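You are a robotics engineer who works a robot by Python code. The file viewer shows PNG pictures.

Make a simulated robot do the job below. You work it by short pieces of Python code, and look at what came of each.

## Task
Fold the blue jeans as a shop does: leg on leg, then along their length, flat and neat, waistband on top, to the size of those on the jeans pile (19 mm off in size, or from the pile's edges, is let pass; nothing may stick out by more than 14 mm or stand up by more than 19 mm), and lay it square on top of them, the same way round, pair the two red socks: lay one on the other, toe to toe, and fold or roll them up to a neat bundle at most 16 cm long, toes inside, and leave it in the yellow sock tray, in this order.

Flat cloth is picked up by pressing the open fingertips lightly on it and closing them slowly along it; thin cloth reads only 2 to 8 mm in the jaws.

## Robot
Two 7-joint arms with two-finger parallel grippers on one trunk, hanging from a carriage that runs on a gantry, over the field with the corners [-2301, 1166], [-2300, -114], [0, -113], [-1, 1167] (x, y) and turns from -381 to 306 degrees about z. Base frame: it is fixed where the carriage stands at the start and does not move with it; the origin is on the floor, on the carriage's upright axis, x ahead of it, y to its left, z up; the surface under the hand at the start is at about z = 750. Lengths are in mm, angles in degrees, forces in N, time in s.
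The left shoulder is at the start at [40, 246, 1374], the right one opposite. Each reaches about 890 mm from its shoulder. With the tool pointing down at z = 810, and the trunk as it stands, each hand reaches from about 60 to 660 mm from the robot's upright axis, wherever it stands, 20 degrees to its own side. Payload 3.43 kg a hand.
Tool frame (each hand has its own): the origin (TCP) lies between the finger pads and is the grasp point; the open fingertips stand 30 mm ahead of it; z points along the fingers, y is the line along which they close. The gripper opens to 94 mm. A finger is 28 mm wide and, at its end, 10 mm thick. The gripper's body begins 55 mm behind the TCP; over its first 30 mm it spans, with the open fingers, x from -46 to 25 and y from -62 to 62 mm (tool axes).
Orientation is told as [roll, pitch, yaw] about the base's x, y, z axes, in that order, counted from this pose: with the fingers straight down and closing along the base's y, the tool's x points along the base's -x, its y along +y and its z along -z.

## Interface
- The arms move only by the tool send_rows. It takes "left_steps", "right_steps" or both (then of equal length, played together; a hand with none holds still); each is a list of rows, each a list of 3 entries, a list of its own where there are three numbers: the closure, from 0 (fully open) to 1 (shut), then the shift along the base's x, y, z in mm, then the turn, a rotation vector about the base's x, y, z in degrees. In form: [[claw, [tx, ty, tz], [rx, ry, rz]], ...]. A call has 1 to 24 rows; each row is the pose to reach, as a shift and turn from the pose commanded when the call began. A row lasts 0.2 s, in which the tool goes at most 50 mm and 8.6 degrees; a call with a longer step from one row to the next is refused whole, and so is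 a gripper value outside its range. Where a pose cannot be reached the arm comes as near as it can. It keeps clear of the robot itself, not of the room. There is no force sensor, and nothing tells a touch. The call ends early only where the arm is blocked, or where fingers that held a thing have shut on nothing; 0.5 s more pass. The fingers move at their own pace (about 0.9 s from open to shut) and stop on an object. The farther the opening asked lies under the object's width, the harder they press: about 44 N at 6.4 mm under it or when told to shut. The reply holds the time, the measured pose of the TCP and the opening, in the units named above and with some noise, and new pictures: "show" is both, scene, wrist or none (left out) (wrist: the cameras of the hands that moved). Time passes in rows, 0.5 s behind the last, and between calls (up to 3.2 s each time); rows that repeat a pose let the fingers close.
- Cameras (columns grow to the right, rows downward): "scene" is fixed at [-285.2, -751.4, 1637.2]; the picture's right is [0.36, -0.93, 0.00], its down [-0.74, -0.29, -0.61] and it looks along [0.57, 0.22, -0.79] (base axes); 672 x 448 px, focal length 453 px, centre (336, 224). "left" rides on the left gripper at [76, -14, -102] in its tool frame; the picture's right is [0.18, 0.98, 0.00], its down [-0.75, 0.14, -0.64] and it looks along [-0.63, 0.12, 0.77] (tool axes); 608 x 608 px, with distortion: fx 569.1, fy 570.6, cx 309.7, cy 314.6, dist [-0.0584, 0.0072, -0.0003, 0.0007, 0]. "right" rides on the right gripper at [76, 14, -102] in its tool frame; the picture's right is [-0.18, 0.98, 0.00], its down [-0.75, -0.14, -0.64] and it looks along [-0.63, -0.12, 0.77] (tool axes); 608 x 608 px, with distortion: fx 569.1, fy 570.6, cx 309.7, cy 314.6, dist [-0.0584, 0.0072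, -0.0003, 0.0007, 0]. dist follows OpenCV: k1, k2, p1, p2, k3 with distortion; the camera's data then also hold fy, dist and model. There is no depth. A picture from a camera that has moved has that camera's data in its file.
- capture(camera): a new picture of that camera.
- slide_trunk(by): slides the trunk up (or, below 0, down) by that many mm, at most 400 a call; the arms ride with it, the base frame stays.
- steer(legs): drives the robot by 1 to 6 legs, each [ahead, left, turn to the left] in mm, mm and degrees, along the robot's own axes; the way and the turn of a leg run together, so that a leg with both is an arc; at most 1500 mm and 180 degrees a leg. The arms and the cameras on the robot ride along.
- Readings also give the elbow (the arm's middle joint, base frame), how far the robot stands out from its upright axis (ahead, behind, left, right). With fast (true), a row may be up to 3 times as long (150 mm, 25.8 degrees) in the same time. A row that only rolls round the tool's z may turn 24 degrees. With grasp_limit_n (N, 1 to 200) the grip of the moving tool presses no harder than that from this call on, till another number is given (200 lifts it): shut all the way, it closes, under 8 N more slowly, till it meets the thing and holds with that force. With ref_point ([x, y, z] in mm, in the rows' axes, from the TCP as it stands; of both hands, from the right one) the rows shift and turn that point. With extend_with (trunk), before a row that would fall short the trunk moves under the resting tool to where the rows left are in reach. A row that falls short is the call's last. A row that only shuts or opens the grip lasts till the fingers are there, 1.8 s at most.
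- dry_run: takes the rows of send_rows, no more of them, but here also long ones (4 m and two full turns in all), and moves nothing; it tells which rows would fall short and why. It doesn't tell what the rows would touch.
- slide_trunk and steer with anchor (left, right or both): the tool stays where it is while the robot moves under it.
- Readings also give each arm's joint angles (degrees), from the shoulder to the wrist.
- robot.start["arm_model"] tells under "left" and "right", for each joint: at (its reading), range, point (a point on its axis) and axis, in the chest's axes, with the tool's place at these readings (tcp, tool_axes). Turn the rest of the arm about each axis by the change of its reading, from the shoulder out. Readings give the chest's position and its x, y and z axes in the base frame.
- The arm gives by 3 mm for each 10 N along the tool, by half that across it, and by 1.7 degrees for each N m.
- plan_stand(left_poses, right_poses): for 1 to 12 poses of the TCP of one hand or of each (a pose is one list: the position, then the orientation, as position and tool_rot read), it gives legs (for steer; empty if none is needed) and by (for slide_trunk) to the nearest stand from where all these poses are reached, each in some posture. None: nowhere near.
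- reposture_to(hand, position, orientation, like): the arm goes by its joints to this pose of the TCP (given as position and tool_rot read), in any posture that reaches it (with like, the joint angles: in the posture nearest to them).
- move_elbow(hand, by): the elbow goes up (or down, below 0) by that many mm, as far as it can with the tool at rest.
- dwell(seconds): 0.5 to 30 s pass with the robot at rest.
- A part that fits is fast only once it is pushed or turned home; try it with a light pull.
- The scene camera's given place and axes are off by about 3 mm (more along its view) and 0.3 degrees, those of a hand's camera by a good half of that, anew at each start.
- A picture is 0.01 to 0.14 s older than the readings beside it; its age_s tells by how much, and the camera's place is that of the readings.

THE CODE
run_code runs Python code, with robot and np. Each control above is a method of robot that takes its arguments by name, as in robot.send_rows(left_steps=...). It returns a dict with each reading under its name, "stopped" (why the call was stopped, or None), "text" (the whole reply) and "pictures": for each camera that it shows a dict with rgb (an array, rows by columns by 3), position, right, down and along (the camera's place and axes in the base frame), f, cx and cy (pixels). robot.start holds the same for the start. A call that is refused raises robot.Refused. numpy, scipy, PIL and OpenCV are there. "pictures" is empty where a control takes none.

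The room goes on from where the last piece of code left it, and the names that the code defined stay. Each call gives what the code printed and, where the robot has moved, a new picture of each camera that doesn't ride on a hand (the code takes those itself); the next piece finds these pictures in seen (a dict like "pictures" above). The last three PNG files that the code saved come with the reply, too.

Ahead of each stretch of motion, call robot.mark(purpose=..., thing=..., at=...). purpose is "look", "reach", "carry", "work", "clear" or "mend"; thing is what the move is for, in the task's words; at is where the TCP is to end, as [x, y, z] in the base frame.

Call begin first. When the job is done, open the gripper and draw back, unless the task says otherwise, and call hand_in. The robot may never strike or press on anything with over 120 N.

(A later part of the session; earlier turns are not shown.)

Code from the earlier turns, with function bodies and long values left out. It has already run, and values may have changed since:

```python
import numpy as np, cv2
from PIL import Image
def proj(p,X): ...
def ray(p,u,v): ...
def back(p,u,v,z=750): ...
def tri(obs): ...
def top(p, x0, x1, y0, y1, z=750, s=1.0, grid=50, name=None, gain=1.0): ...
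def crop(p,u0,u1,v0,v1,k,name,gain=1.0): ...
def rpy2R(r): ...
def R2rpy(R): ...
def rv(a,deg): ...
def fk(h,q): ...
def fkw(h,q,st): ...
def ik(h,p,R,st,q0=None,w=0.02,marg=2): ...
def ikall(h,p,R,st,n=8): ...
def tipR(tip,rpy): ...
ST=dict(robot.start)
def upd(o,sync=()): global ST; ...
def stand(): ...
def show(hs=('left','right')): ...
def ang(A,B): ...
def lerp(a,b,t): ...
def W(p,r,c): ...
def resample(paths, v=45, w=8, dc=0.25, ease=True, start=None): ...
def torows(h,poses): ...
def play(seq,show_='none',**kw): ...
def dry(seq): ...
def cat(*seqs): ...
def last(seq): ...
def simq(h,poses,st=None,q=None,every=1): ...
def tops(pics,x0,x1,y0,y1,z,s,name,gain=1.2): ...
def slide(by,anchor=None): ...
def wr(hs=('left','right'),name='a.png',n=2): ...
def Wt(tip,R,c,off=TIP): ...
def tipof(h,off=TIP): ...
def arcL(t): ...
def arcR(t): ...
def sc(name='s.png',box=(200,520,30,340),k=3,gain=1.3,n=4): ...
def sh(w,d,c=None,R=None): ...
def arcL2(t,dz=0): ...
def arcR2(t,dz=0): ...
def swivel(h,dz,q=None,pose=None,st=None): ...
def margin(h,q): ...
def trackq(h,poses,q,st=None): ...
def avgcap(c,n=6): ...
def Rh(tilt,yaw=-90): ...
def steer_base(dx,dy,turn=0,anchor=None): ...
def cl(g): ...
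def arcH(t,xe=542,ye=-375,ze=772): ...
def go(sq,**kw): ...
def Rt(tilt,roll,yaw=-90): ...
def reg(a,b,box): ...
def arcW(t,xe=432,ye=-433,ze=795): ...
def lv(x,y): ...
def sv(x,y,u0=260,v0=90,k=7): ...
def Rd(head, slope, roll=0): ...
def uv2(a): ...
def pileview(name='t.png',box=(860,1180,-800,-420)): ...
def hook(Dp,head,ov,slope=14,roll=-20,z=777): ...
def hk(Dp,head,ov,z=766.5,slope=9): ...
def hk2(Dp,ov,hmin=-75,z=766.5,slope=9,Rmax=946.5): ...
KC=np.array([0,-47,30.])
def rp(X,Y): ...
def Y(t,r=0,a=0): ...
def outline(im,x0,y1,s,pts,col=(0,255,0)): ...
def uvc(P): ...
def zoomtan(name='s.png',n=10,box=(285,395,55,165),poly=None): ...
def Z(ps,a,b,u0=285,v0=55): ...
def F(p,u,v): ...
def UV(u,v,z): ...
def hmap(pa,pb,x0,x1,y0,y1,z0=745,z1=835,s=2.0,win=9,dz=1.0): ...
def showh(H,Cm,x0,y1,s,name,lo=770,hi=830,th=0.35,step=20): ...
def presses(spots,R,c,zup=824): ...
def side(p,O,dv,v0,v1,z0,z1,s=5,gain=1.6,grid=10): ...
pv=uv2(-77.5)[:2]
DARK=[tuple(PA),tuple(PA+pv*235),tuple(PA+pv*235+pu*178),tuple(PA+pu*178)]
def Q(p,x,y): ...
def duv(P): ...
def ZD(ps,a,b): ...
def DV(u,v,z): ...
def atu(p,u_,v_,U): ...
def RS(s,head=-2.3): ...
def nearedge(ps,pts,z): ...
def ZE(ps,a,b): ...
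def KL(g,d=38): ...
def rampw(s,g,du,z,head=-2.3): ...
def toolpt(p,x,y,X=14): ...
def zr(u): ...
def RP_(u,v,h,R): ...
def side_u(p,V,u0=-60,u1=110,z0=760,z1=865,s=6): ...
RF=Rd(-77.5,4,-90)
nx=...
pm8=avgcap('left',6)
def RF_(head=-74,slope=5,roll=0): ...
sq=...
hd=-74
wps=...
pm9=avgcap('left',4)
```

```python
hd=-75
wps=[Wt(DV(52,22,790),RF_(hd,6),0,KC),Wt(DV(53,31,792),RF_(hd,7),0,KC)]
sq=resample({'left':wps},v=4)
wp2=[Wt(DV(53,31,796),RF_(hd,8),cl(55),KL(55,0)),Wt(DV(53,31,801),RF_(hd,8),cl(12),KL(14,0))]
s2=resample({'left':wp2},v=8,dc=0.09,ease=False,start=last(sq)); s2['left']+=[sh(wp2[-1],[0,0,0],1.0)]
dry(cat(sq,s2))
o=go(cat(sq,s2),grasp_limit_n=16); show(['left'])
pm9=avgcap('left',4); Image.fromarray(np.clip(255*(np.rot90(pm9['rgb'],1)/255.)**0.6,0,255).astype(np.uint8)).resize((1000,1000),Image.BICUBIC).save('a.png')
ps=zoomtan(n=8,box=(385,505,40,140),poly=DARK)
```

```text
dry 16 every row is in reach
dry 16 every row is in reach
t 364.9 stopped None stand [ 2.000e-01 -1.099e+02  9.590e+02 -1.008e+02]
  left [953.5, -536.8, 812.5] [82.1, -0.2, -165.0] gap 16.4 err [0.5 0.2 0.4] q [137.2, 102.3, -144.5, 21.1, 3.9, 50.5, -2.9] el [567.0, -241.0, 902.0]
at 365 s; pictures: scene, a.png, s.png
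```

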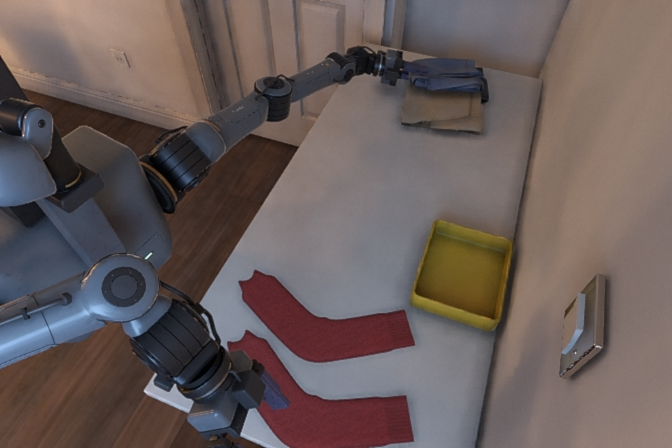

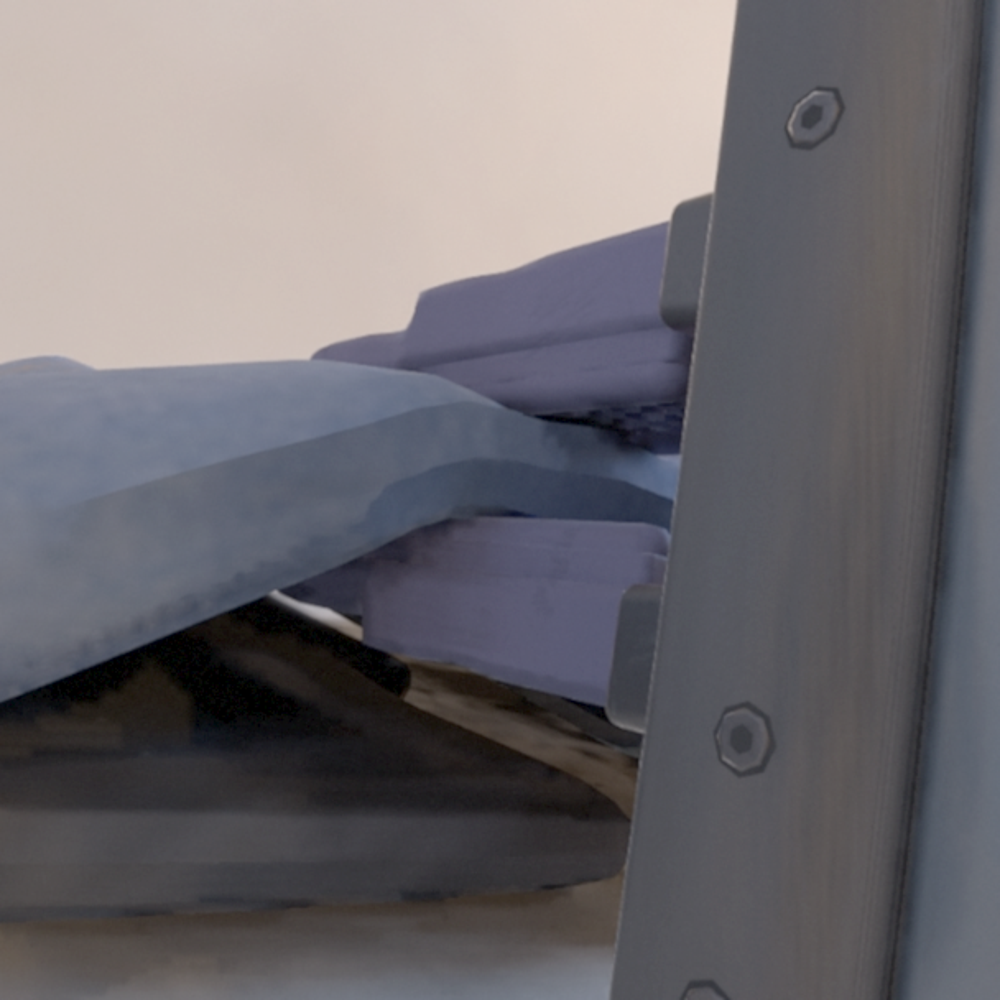

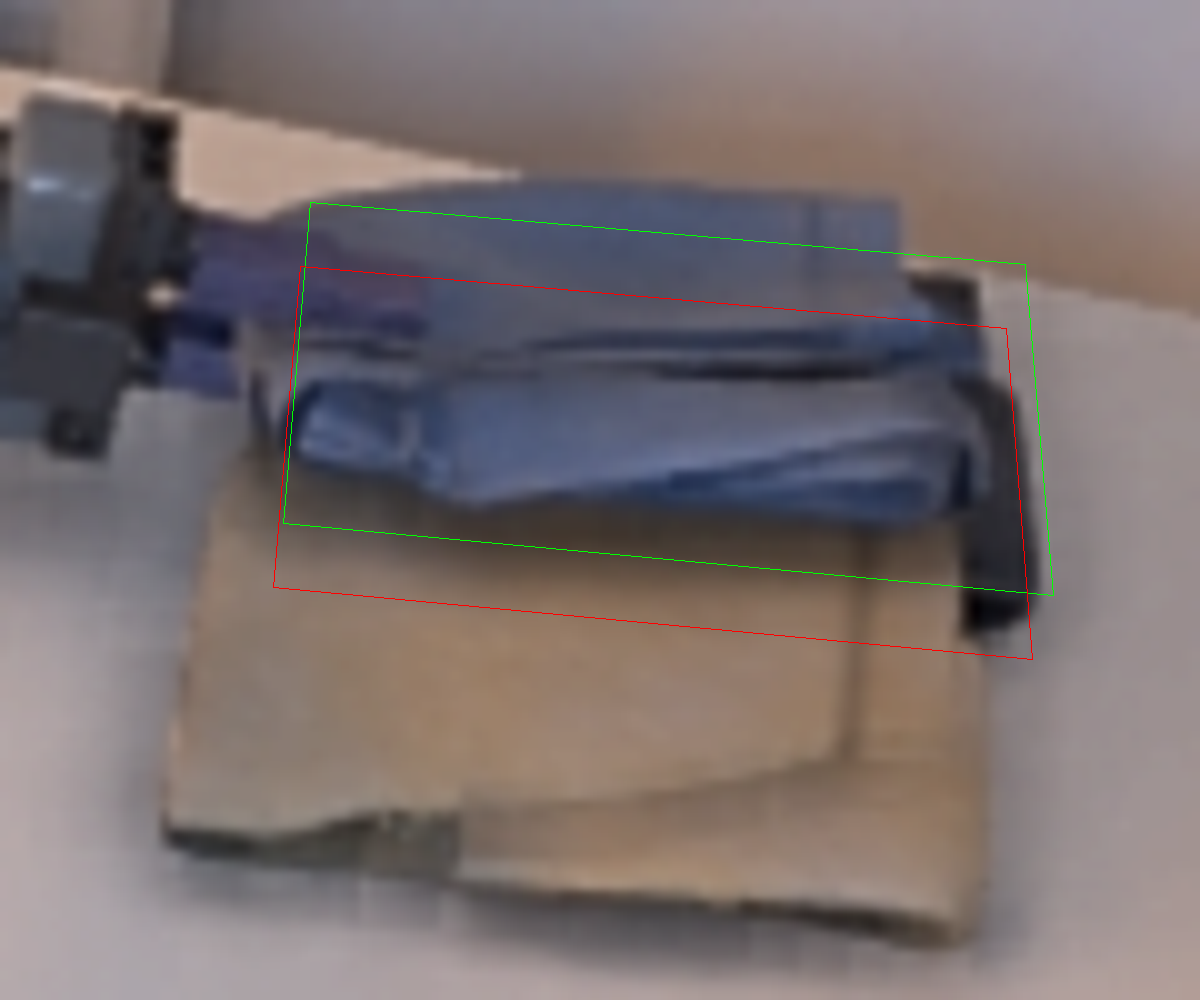

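```python
def ZF(ps,a,b): return Z(ps,a,b,385,40)
print('tan A,B',[duv(back(*ZF(ps,a,b),762)).tolist() for a,b in ((165,835),(972,925))])
robot.mark(purpose='mend',thing='blue jeans',at=[830,-560,812])
KG=KL(16,0)
wps=[Wt(DV(50,29,820),RF_(-76,8),1,KG),Wt(DV(30,28,820),RF_(-75,8,4),1,KG),Wt(DV(5,27,817),RF_(-76,8,8),1,KG)]
o=go(resample({'left':wps},v=7,w=2)); show(['left'])
pm9=avgcap('left',4); Image.fromarray(np.clip(255*(np.rot90(pm9['rgb'],1)/255.)**0.6,0,255).astype(np.uint8)).resize((1000,1000),Image.BICUBIC).save('a.png')
ps=zoomtan(n=8,box=(385,505,40,140),poly=DARK)
```

```text
tan A,B [[-138.9, -25.9, 762.0], [-142.9, 208.2, 762.0]]
dry 11 every row is in reach
t 367.8 stopped None stand [ 2.000e-01 -1.100e+02  9.591e+02 -1.008e+02]
  left [904.9, -543.4, 829.0] [81.9, 8.1, -166.1] gap 16.1 err [0.7 0.5 0.1] q [101.4, 114.0, -112.6, 54.0, 5.1, 33.0, -9.4] el [570.0, -151.0, 925.0]
at 368 s; pictures: scene, a.png, s.png
```

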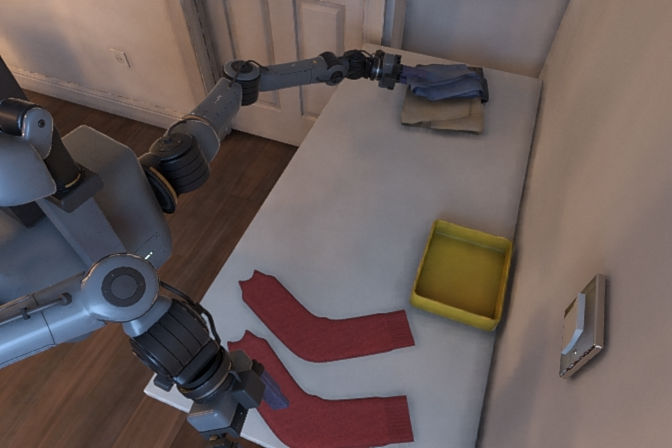

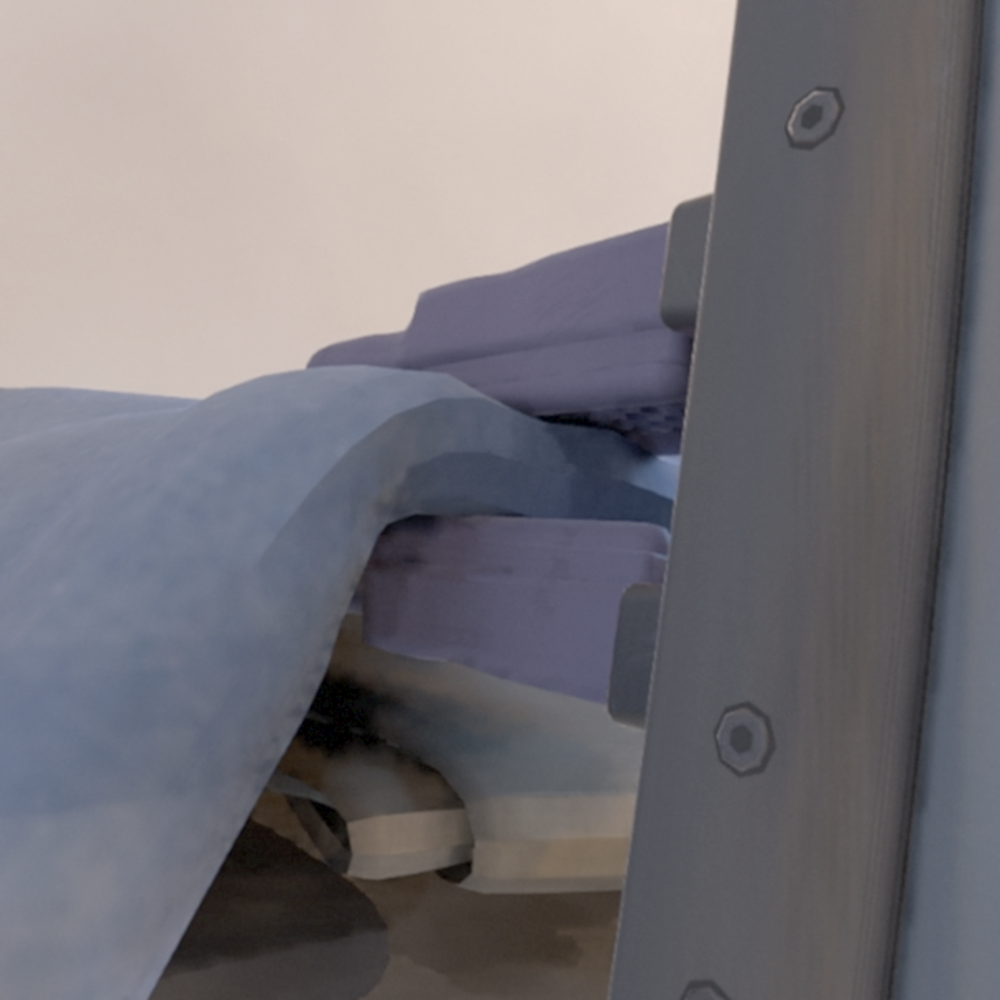

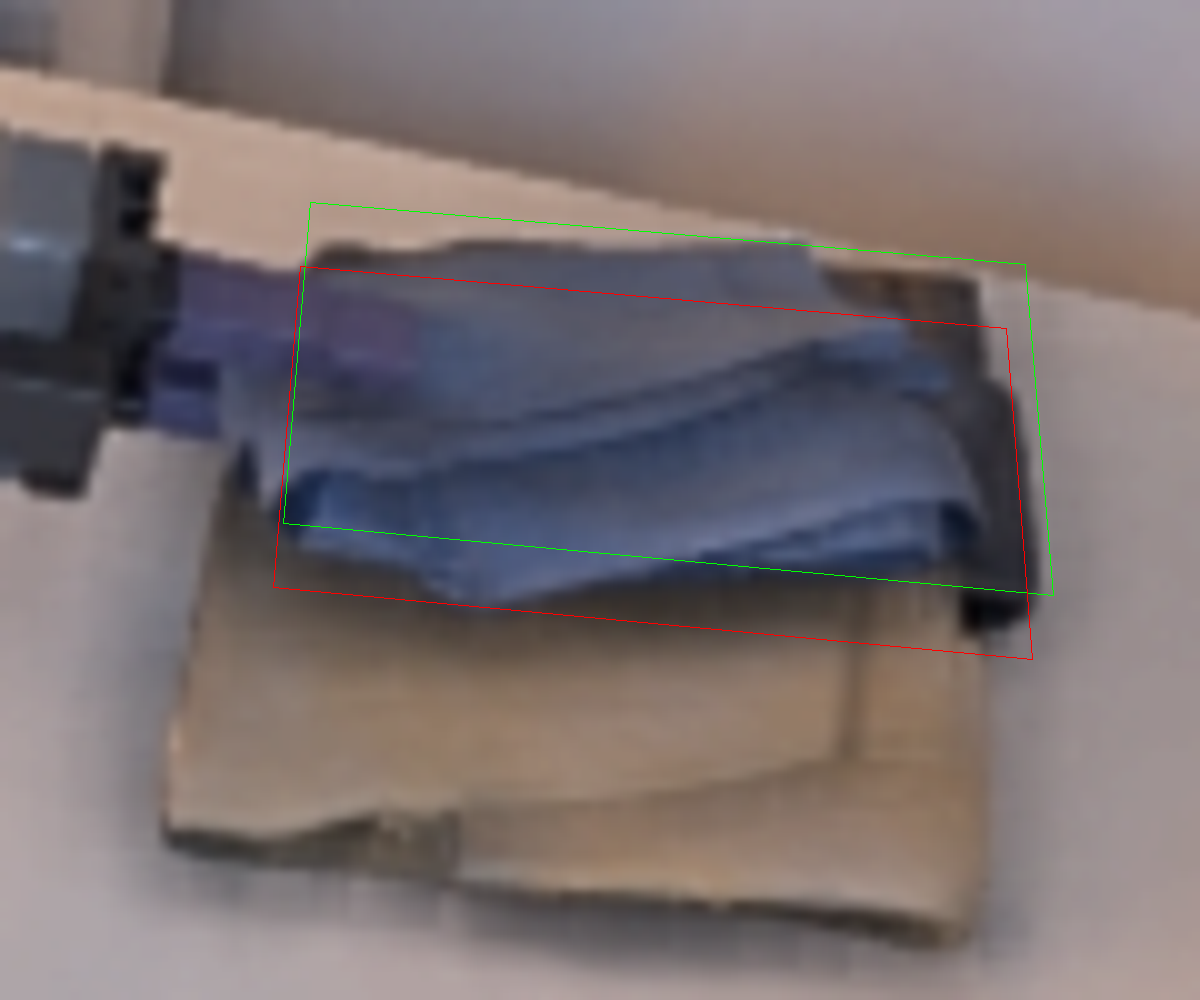

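```python
wps=[Wt(DV(-18,27,813),RF_(-83,8,9),1,KG),Wt(DV(-42,27,808),RF_(-89,8,10),1,KG)]
o=go(resample({'left':wps},v=7,w=2)); show(['left'])
pm9=avgcap('left',4); Image.fromarray(np.clip(255*(np.rot90(pm9['rgb'],1)/255.)**0.6,0,255).astype(np.uint8)).resize((1000,1000),Image.BICUBIC).save('a.png')
ps=zoomtan(n=8,box=(385,505,40,140),poly=DARK)
```

```text
dry 8 every row is in reach
t 369.9 stopped None stand [ 2.000e-01 -1.100e+02  9.591e+02 -1.008e+02]
  left [864.7, -552.5, 820.8] [79.6, 9.8, -179.3] gap 16.1 err [ 0.5  0.8 -0.1] q [98.7, 112.8, -113.1, 53.2, 5.9, 45.2, -11.4] el [571.0, -156.0, 931.0]
at 370 s; pictures: scene, a.png, s.png
```

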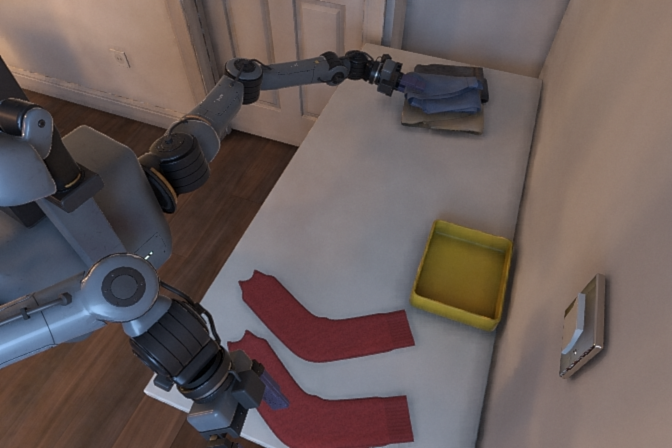

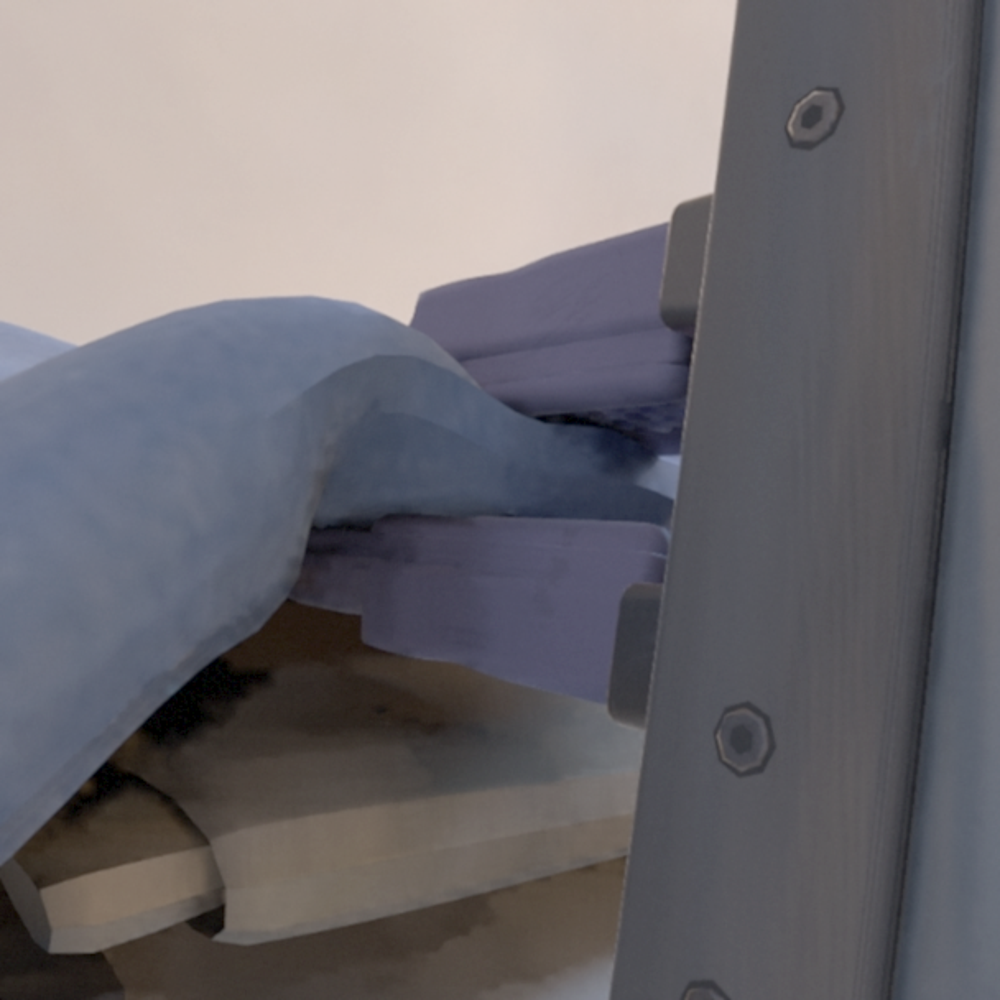

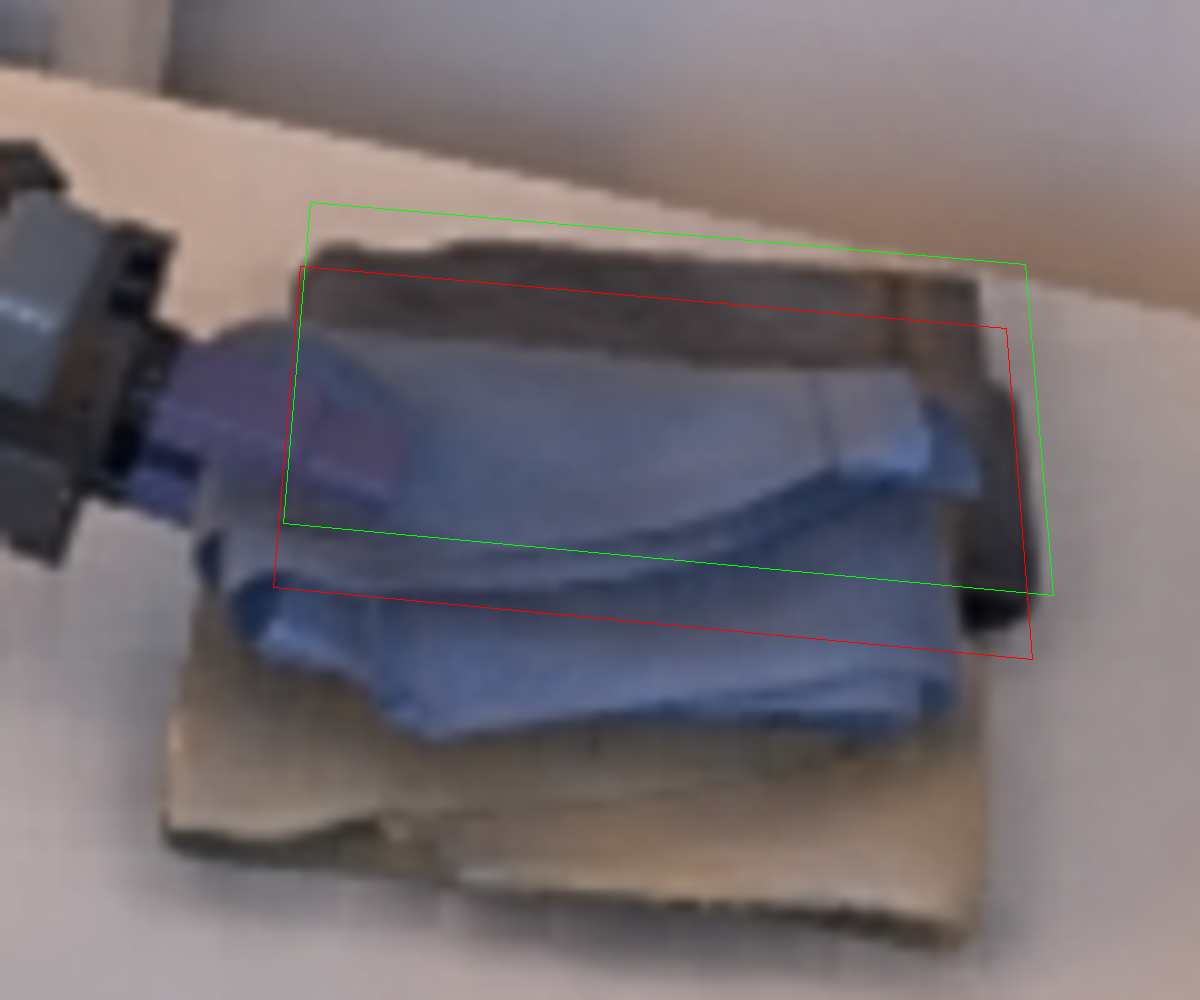

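```python
def onramp(p,u_,v_,h,du=8):
    z=790
    for i in range(6):
        P=back(p,u_,v_,z); z=zr(duv(P)[0]+du)+h
    return duv(P)
for nm,(a,b),h in (('hem loop',(270,660),6),('tongue',(432,740),4),('mid',(650,712),4),('knee',(880,737),2),('kneeend',(955,690),14),('waistend',(195,545),18),('band up',(930,460),34),('band low',(980,490),24),('band far',(905,372),16)):
    print(nm,onramp(*ZF(ps,a,b),h))
for nm,(a,b),h in (('tan A',(165,828),-10),('tan loop',(465,868),-5),('tan B',(972,912),-10),('tan side',(205,540),-12),('tan knee side',(985,720),-10)):
    print(nm,onramp(*ZF(ps,a,b),h))
```

```text
hem loop [-90.3  -1.3 791.1]
tongue [-112.6   48.   785.2]
mid [-94.  110.5 788.5]
knee [-92.9 177.5 786.7]
kneeend [-85.3 196.1 800. ]
waistend [-61.7 -27.3 808.2]
band up [-19.9 183.6 831.5]
band low [-18.2 200.6 821.8]
band far [ 36.2 180.1 823.4]
tan A [-141.   -26.2  766.3]
tan loop [-149.7   61.1  769.8]
tan B [-142.1  207.2  766.1]
tan side [-25.8 -23.7 784.4]
tan knee side [-69.6 210.7 778.8]
at 370 s; pictures: none, as the robot has not moved
```

```python
wps=[Wt(DV(-70,30,803),RF_(-88,8,10),1,KG),Wt(DV(-88,32,799.5),RF_(-86,8,10),1,KG),Wt(DV(-88,32,799),RF_(-81,8,10),1,KG)]
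o=go(resample({'left':wps},v=7,w=2)); show(['left'])
pm9=avgcap('left',4); Image.fromarray(np.clip(255*(np.rot90(pm9['rgb'],1)/255.)**0.6,0,255).astype(np.uint8)).resize((1000,1000),Image.BICUBIC).save('a.png')
ps=zoomtan(n=8,box=(385,505,40,140),poly=DARK)
```

```text
dry 11 every row is in reach
t 372.9 stopped None stand [   0.  -109.9  962.  -100.8]
  left [816.6, -567.5, 811.2] [81.0, 10.0, -171.2] gap 16.1 err [ 0.1  1.  -0. ] q [98.8, 121.0, -111.9, 75.3, 5.0, 23.3, -14.8] el [562.0, -110.0, 928.0]
at 373 s; pictures: scene, a.png, s.png
```

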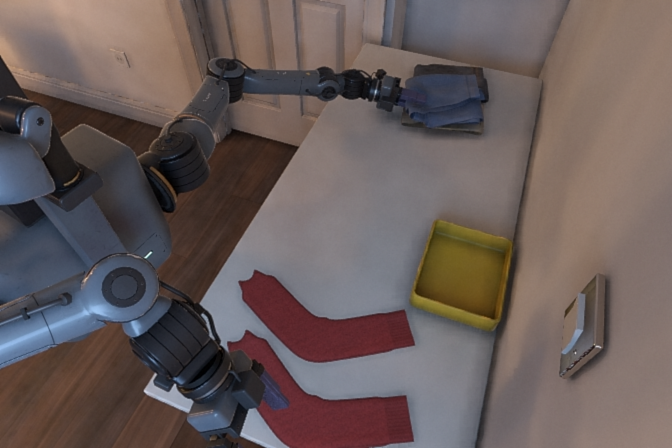

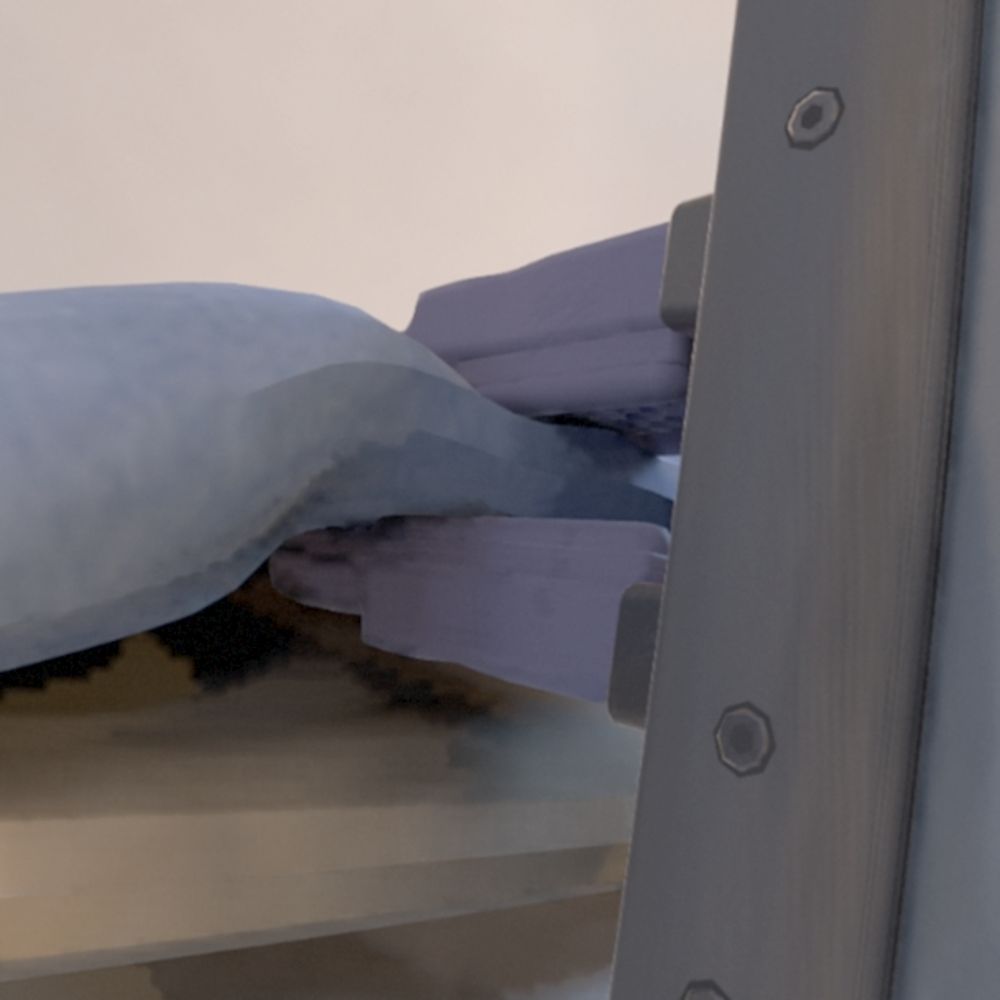

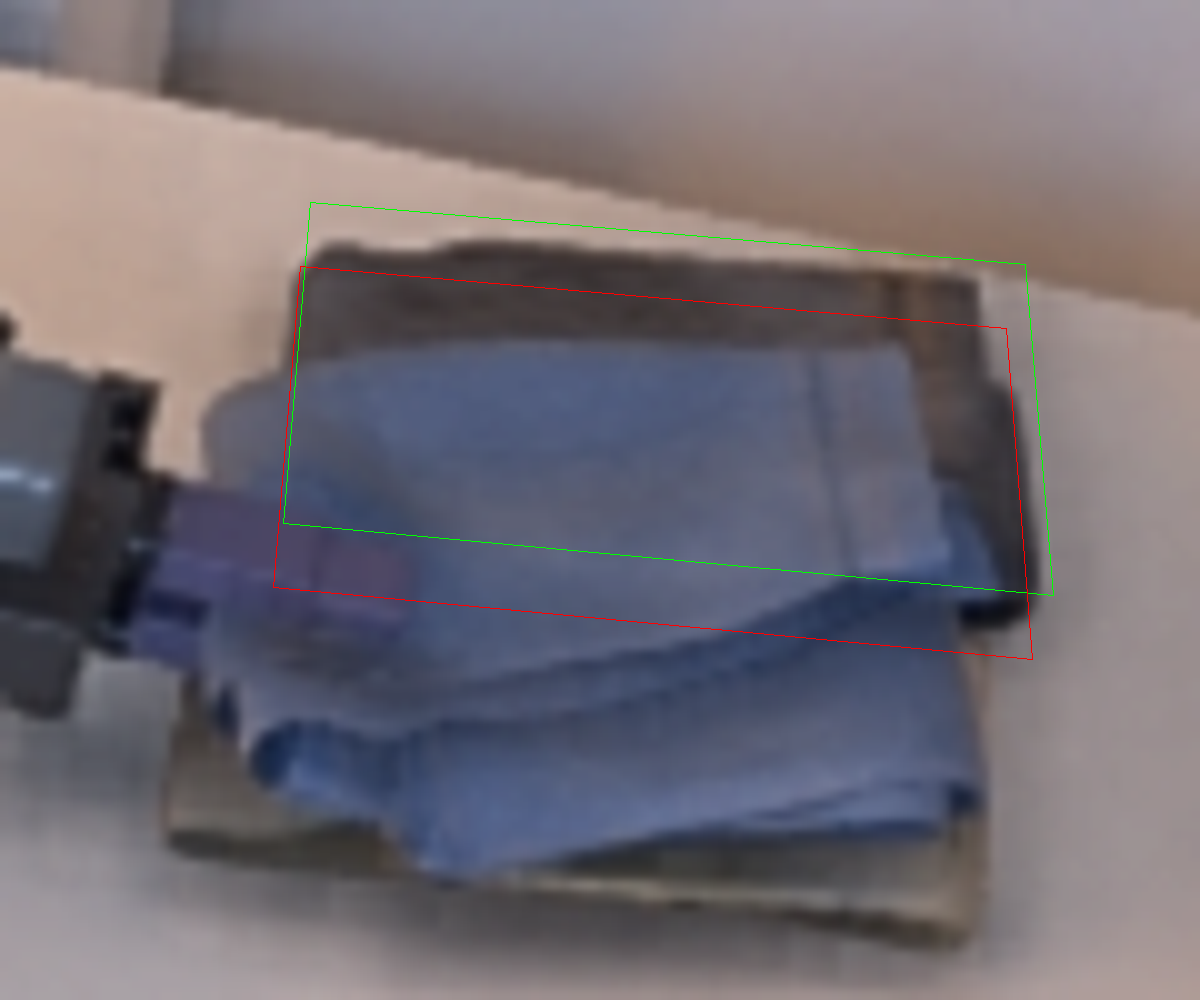

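```python
ps=avgcap('scene',14)
for nm,(a,b),h in (('hem loop',(280,797),8),('tongue',(440,882),4),('mid',(680,852),4),('knee',(920,836),2),('kneeend',(982,795),14),('waistend',(200,650),22),('waist far',(203,420),18),('band up',(950,562),34),('band low',(995,600),24),('band far',(905,346),14),('far mid',(550,341),14),('far',(350,358),14)):
    print(nm,onramp(*ZF(ps,a,b),h))
im1=top(ps,720,1120,-830,-450,z=795,s=2.4,gain=1.7); outline(im1,720,-450,2.4,DARK)
TN=[tuple(DV(u,v,0)[:2]) for u,v in ((-148,-26),(-150,209),(27,211),(29,-24))]
outline(im1,720,-450,2.4,TN,(255,0,0))
Image.fromarray(im1).save('t.png')
```

```text
hem loop [-143.6    5.3  783.8]
tongue [-164.8   53.3  776.1]
mid [-145.1  120.9  779.6]
knee [-128.4  189.4  780.5]
kneeend [-123.6  203.9  793.3]
waistend [-106.3  -22.6  804.4]
waist far [-11.7 -29.1 816.9]
band up [-58.9 189.6 824.7]
band low [-60.6 205.  814.4]
band far [ 49.5 180.4 823.7]
far mid [ 38.4  73.4 821.7]
far [ 23.9  13.4 819.2]
at 373 s; pictures: t.png
```

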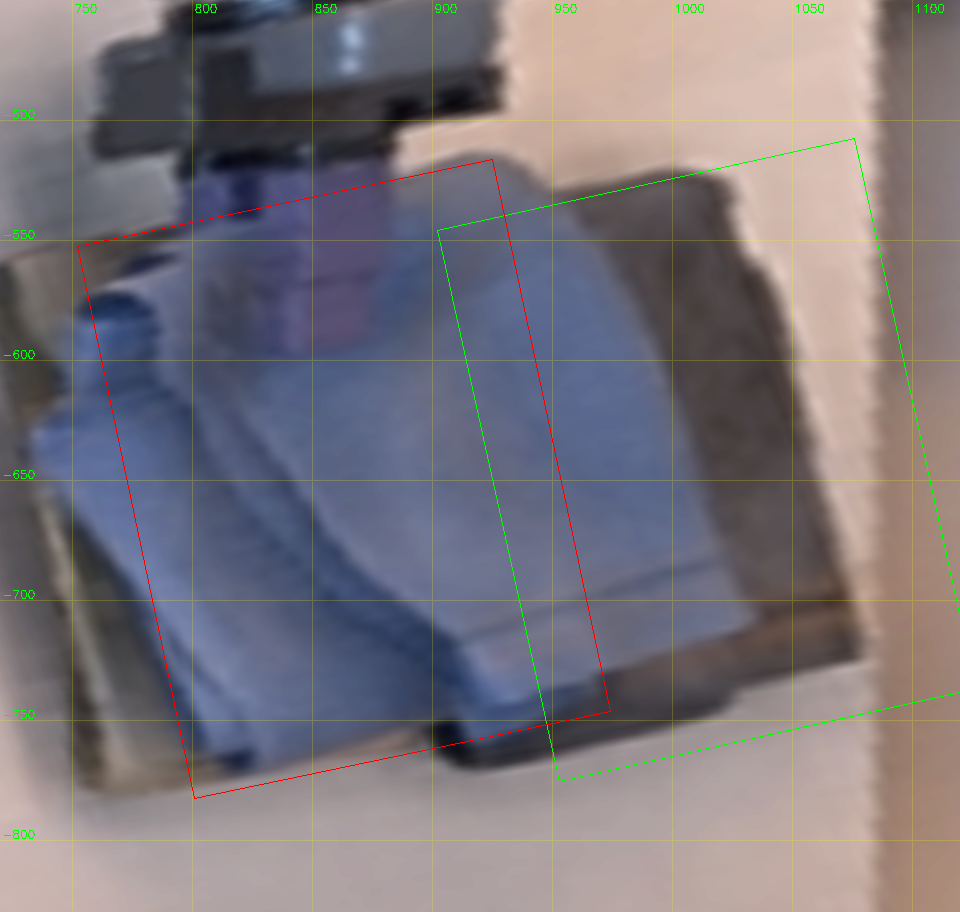

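```python
wps=[Wt(DV(-90,33,799),RF_(-86.5,8,10),1,KG)]
o=go(resample({'left':wps},v=7,w=1.5))
ps=avgcap('scene',8)
zoomtan('a.png',n=8,box=(385,505,40,140),poly=DARK)
robot.mark(purpose='clear',thing='blue jeans',at=[825,-560,850])
wps=[Wt(DV(-90,33,799),RF_(-86.5,8,10),cl(17),KG),Wt(DV(-90,33,798),RF_(-86.5,9,10),0,KC)]
o=go(resample({'left':wps},v=8,w=2,dc=0.1,ease=False),grasp_limit_n=200); show(['left'])
pm9=avgcap('left',4); Image.fromarray(np.clip(255*(np.rot90(pm9['rgb'],1)/255.)**0.6,0,255).astype(np.uint8)).resize((1000,1000),Image.BICUBIC).save('b.png')
ps=zoomtan(n=8,box=(385,505,40,140),poly=DARK)
```

```text
dry 5 every row is in reach
dry 10 every row is in reach
t 377.9 stopped None stand [-1.000e-01 -1.099e+02  9.619e+02 -1.008e+02]
  left [810.7, -576.9, 848.7] [79.1, 9.7, -176.9] gap 93.9 err [-0.5  0.5 -0.2] q [91.9, 119.2, -102.5, 73.5, -0.5, 29.5, -13.5] el [565.0, -118.0, 951.0]
at 378 s; pictures: scene, a.png, b.png, s.png
```

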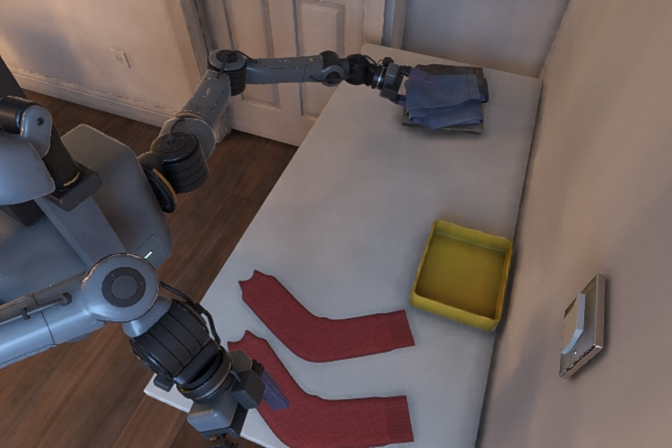

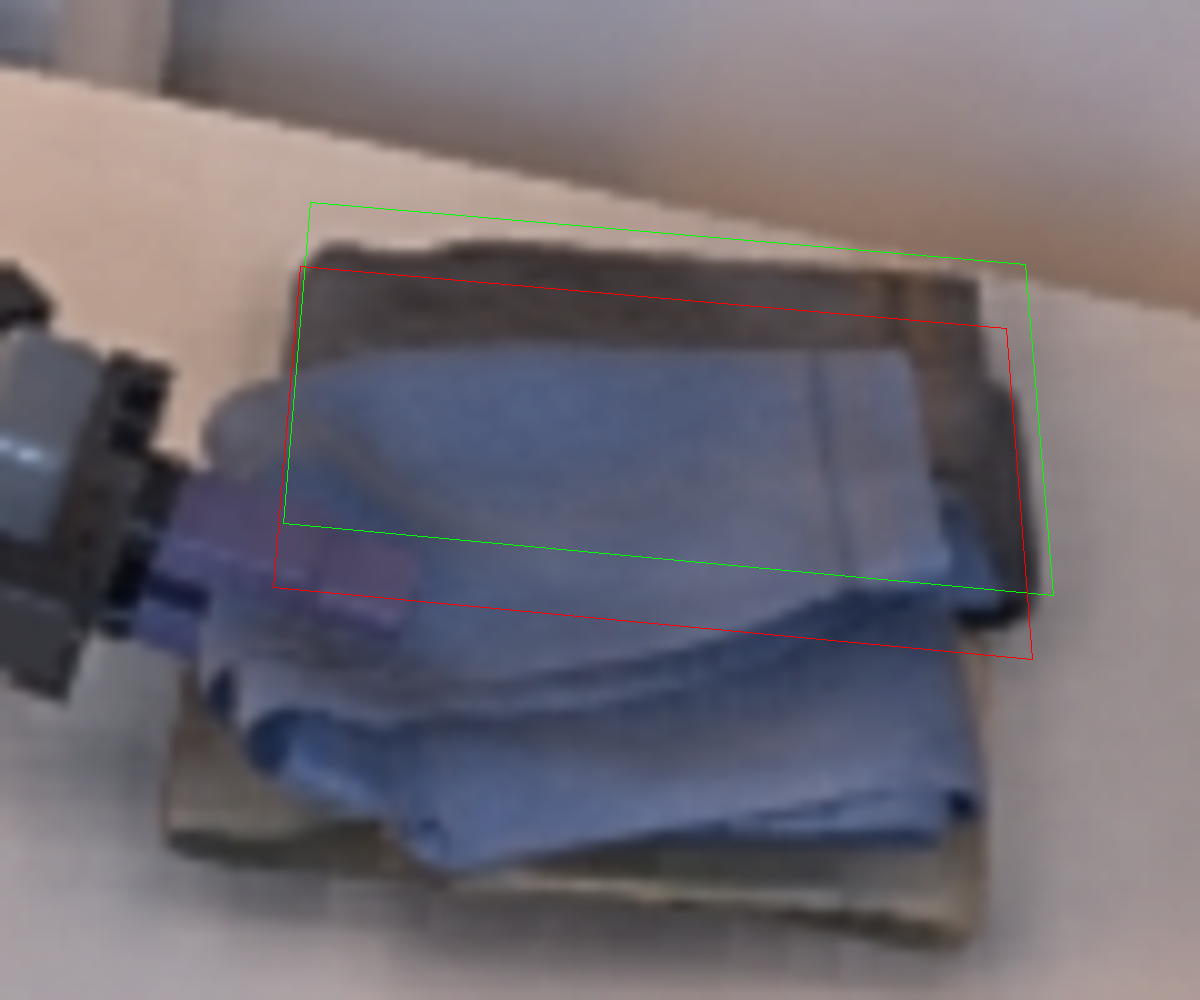

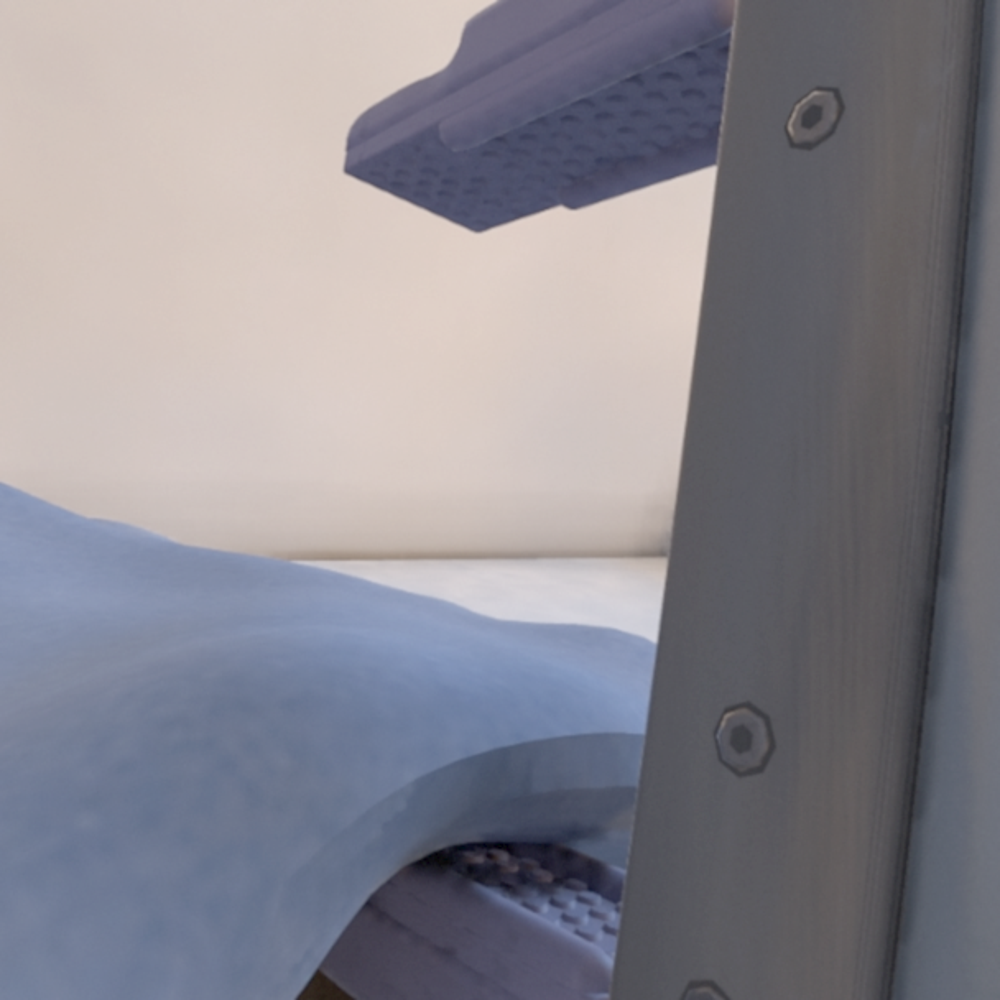

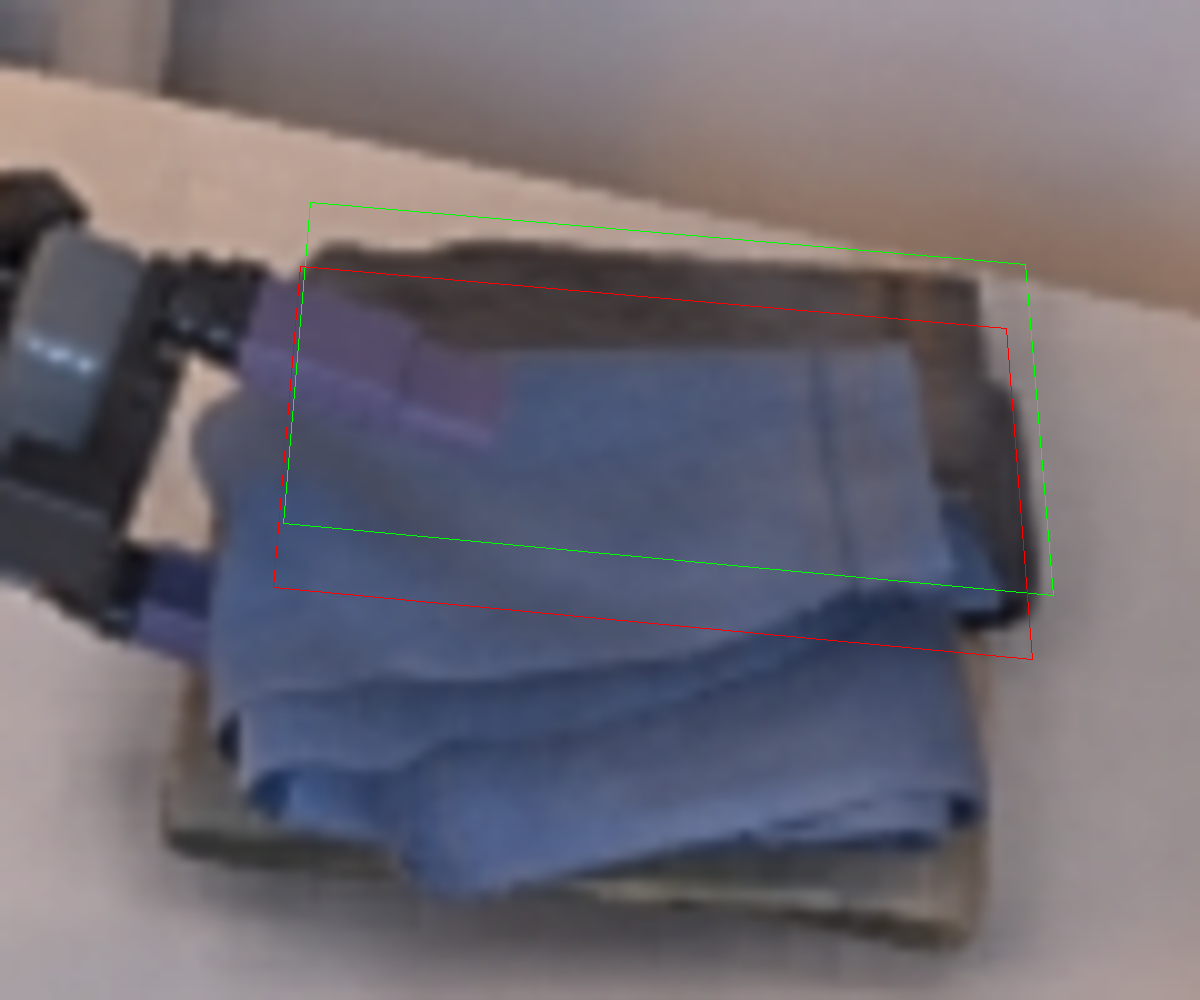

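```python
wps=[Wt(DV(-90,30,796),RF_(-86,20,10),0,KC),Wt(DV(-89,20,794.5),RF_(-85,32,10),0,KC),Wt(DV(-86,-10,794.5),RF_(-84,36,10),0,KC),Wt(DV(-84,-42,797),RF_(-82,36,8),0,KC)]
sq=resample({'left':wps},v=8,w=4)
o=go(sq); show(['left'])
pm9=avgcap('left',4); Image.fromarray(np.clip(255*(np.rot90(pm9['rgb'],1)/255.)**0.8,0,255).astype(np.uint8)).resize((1000,1000),Image.BICUBIC).save('b.png')
ps=zoomtan(n=8,box=(385,505,40,140),poly=DARK)
```

```text
dry 15 every row is in reach
t 381.5 stopped None stand [   0.  -110.   962.  -100.8]
  left [804.5, -527.6, 852.2] [53.2, 7.8, -172.4] gap 93.9 err [0.7 0.6 0.1] q [69.1, 124.1, -79.4, 81.3, -29.4, 20.9, -9.4] el [555.0, -103.0, 1026.0]
at 382 s; pictures: scene, b.png, s.png
```

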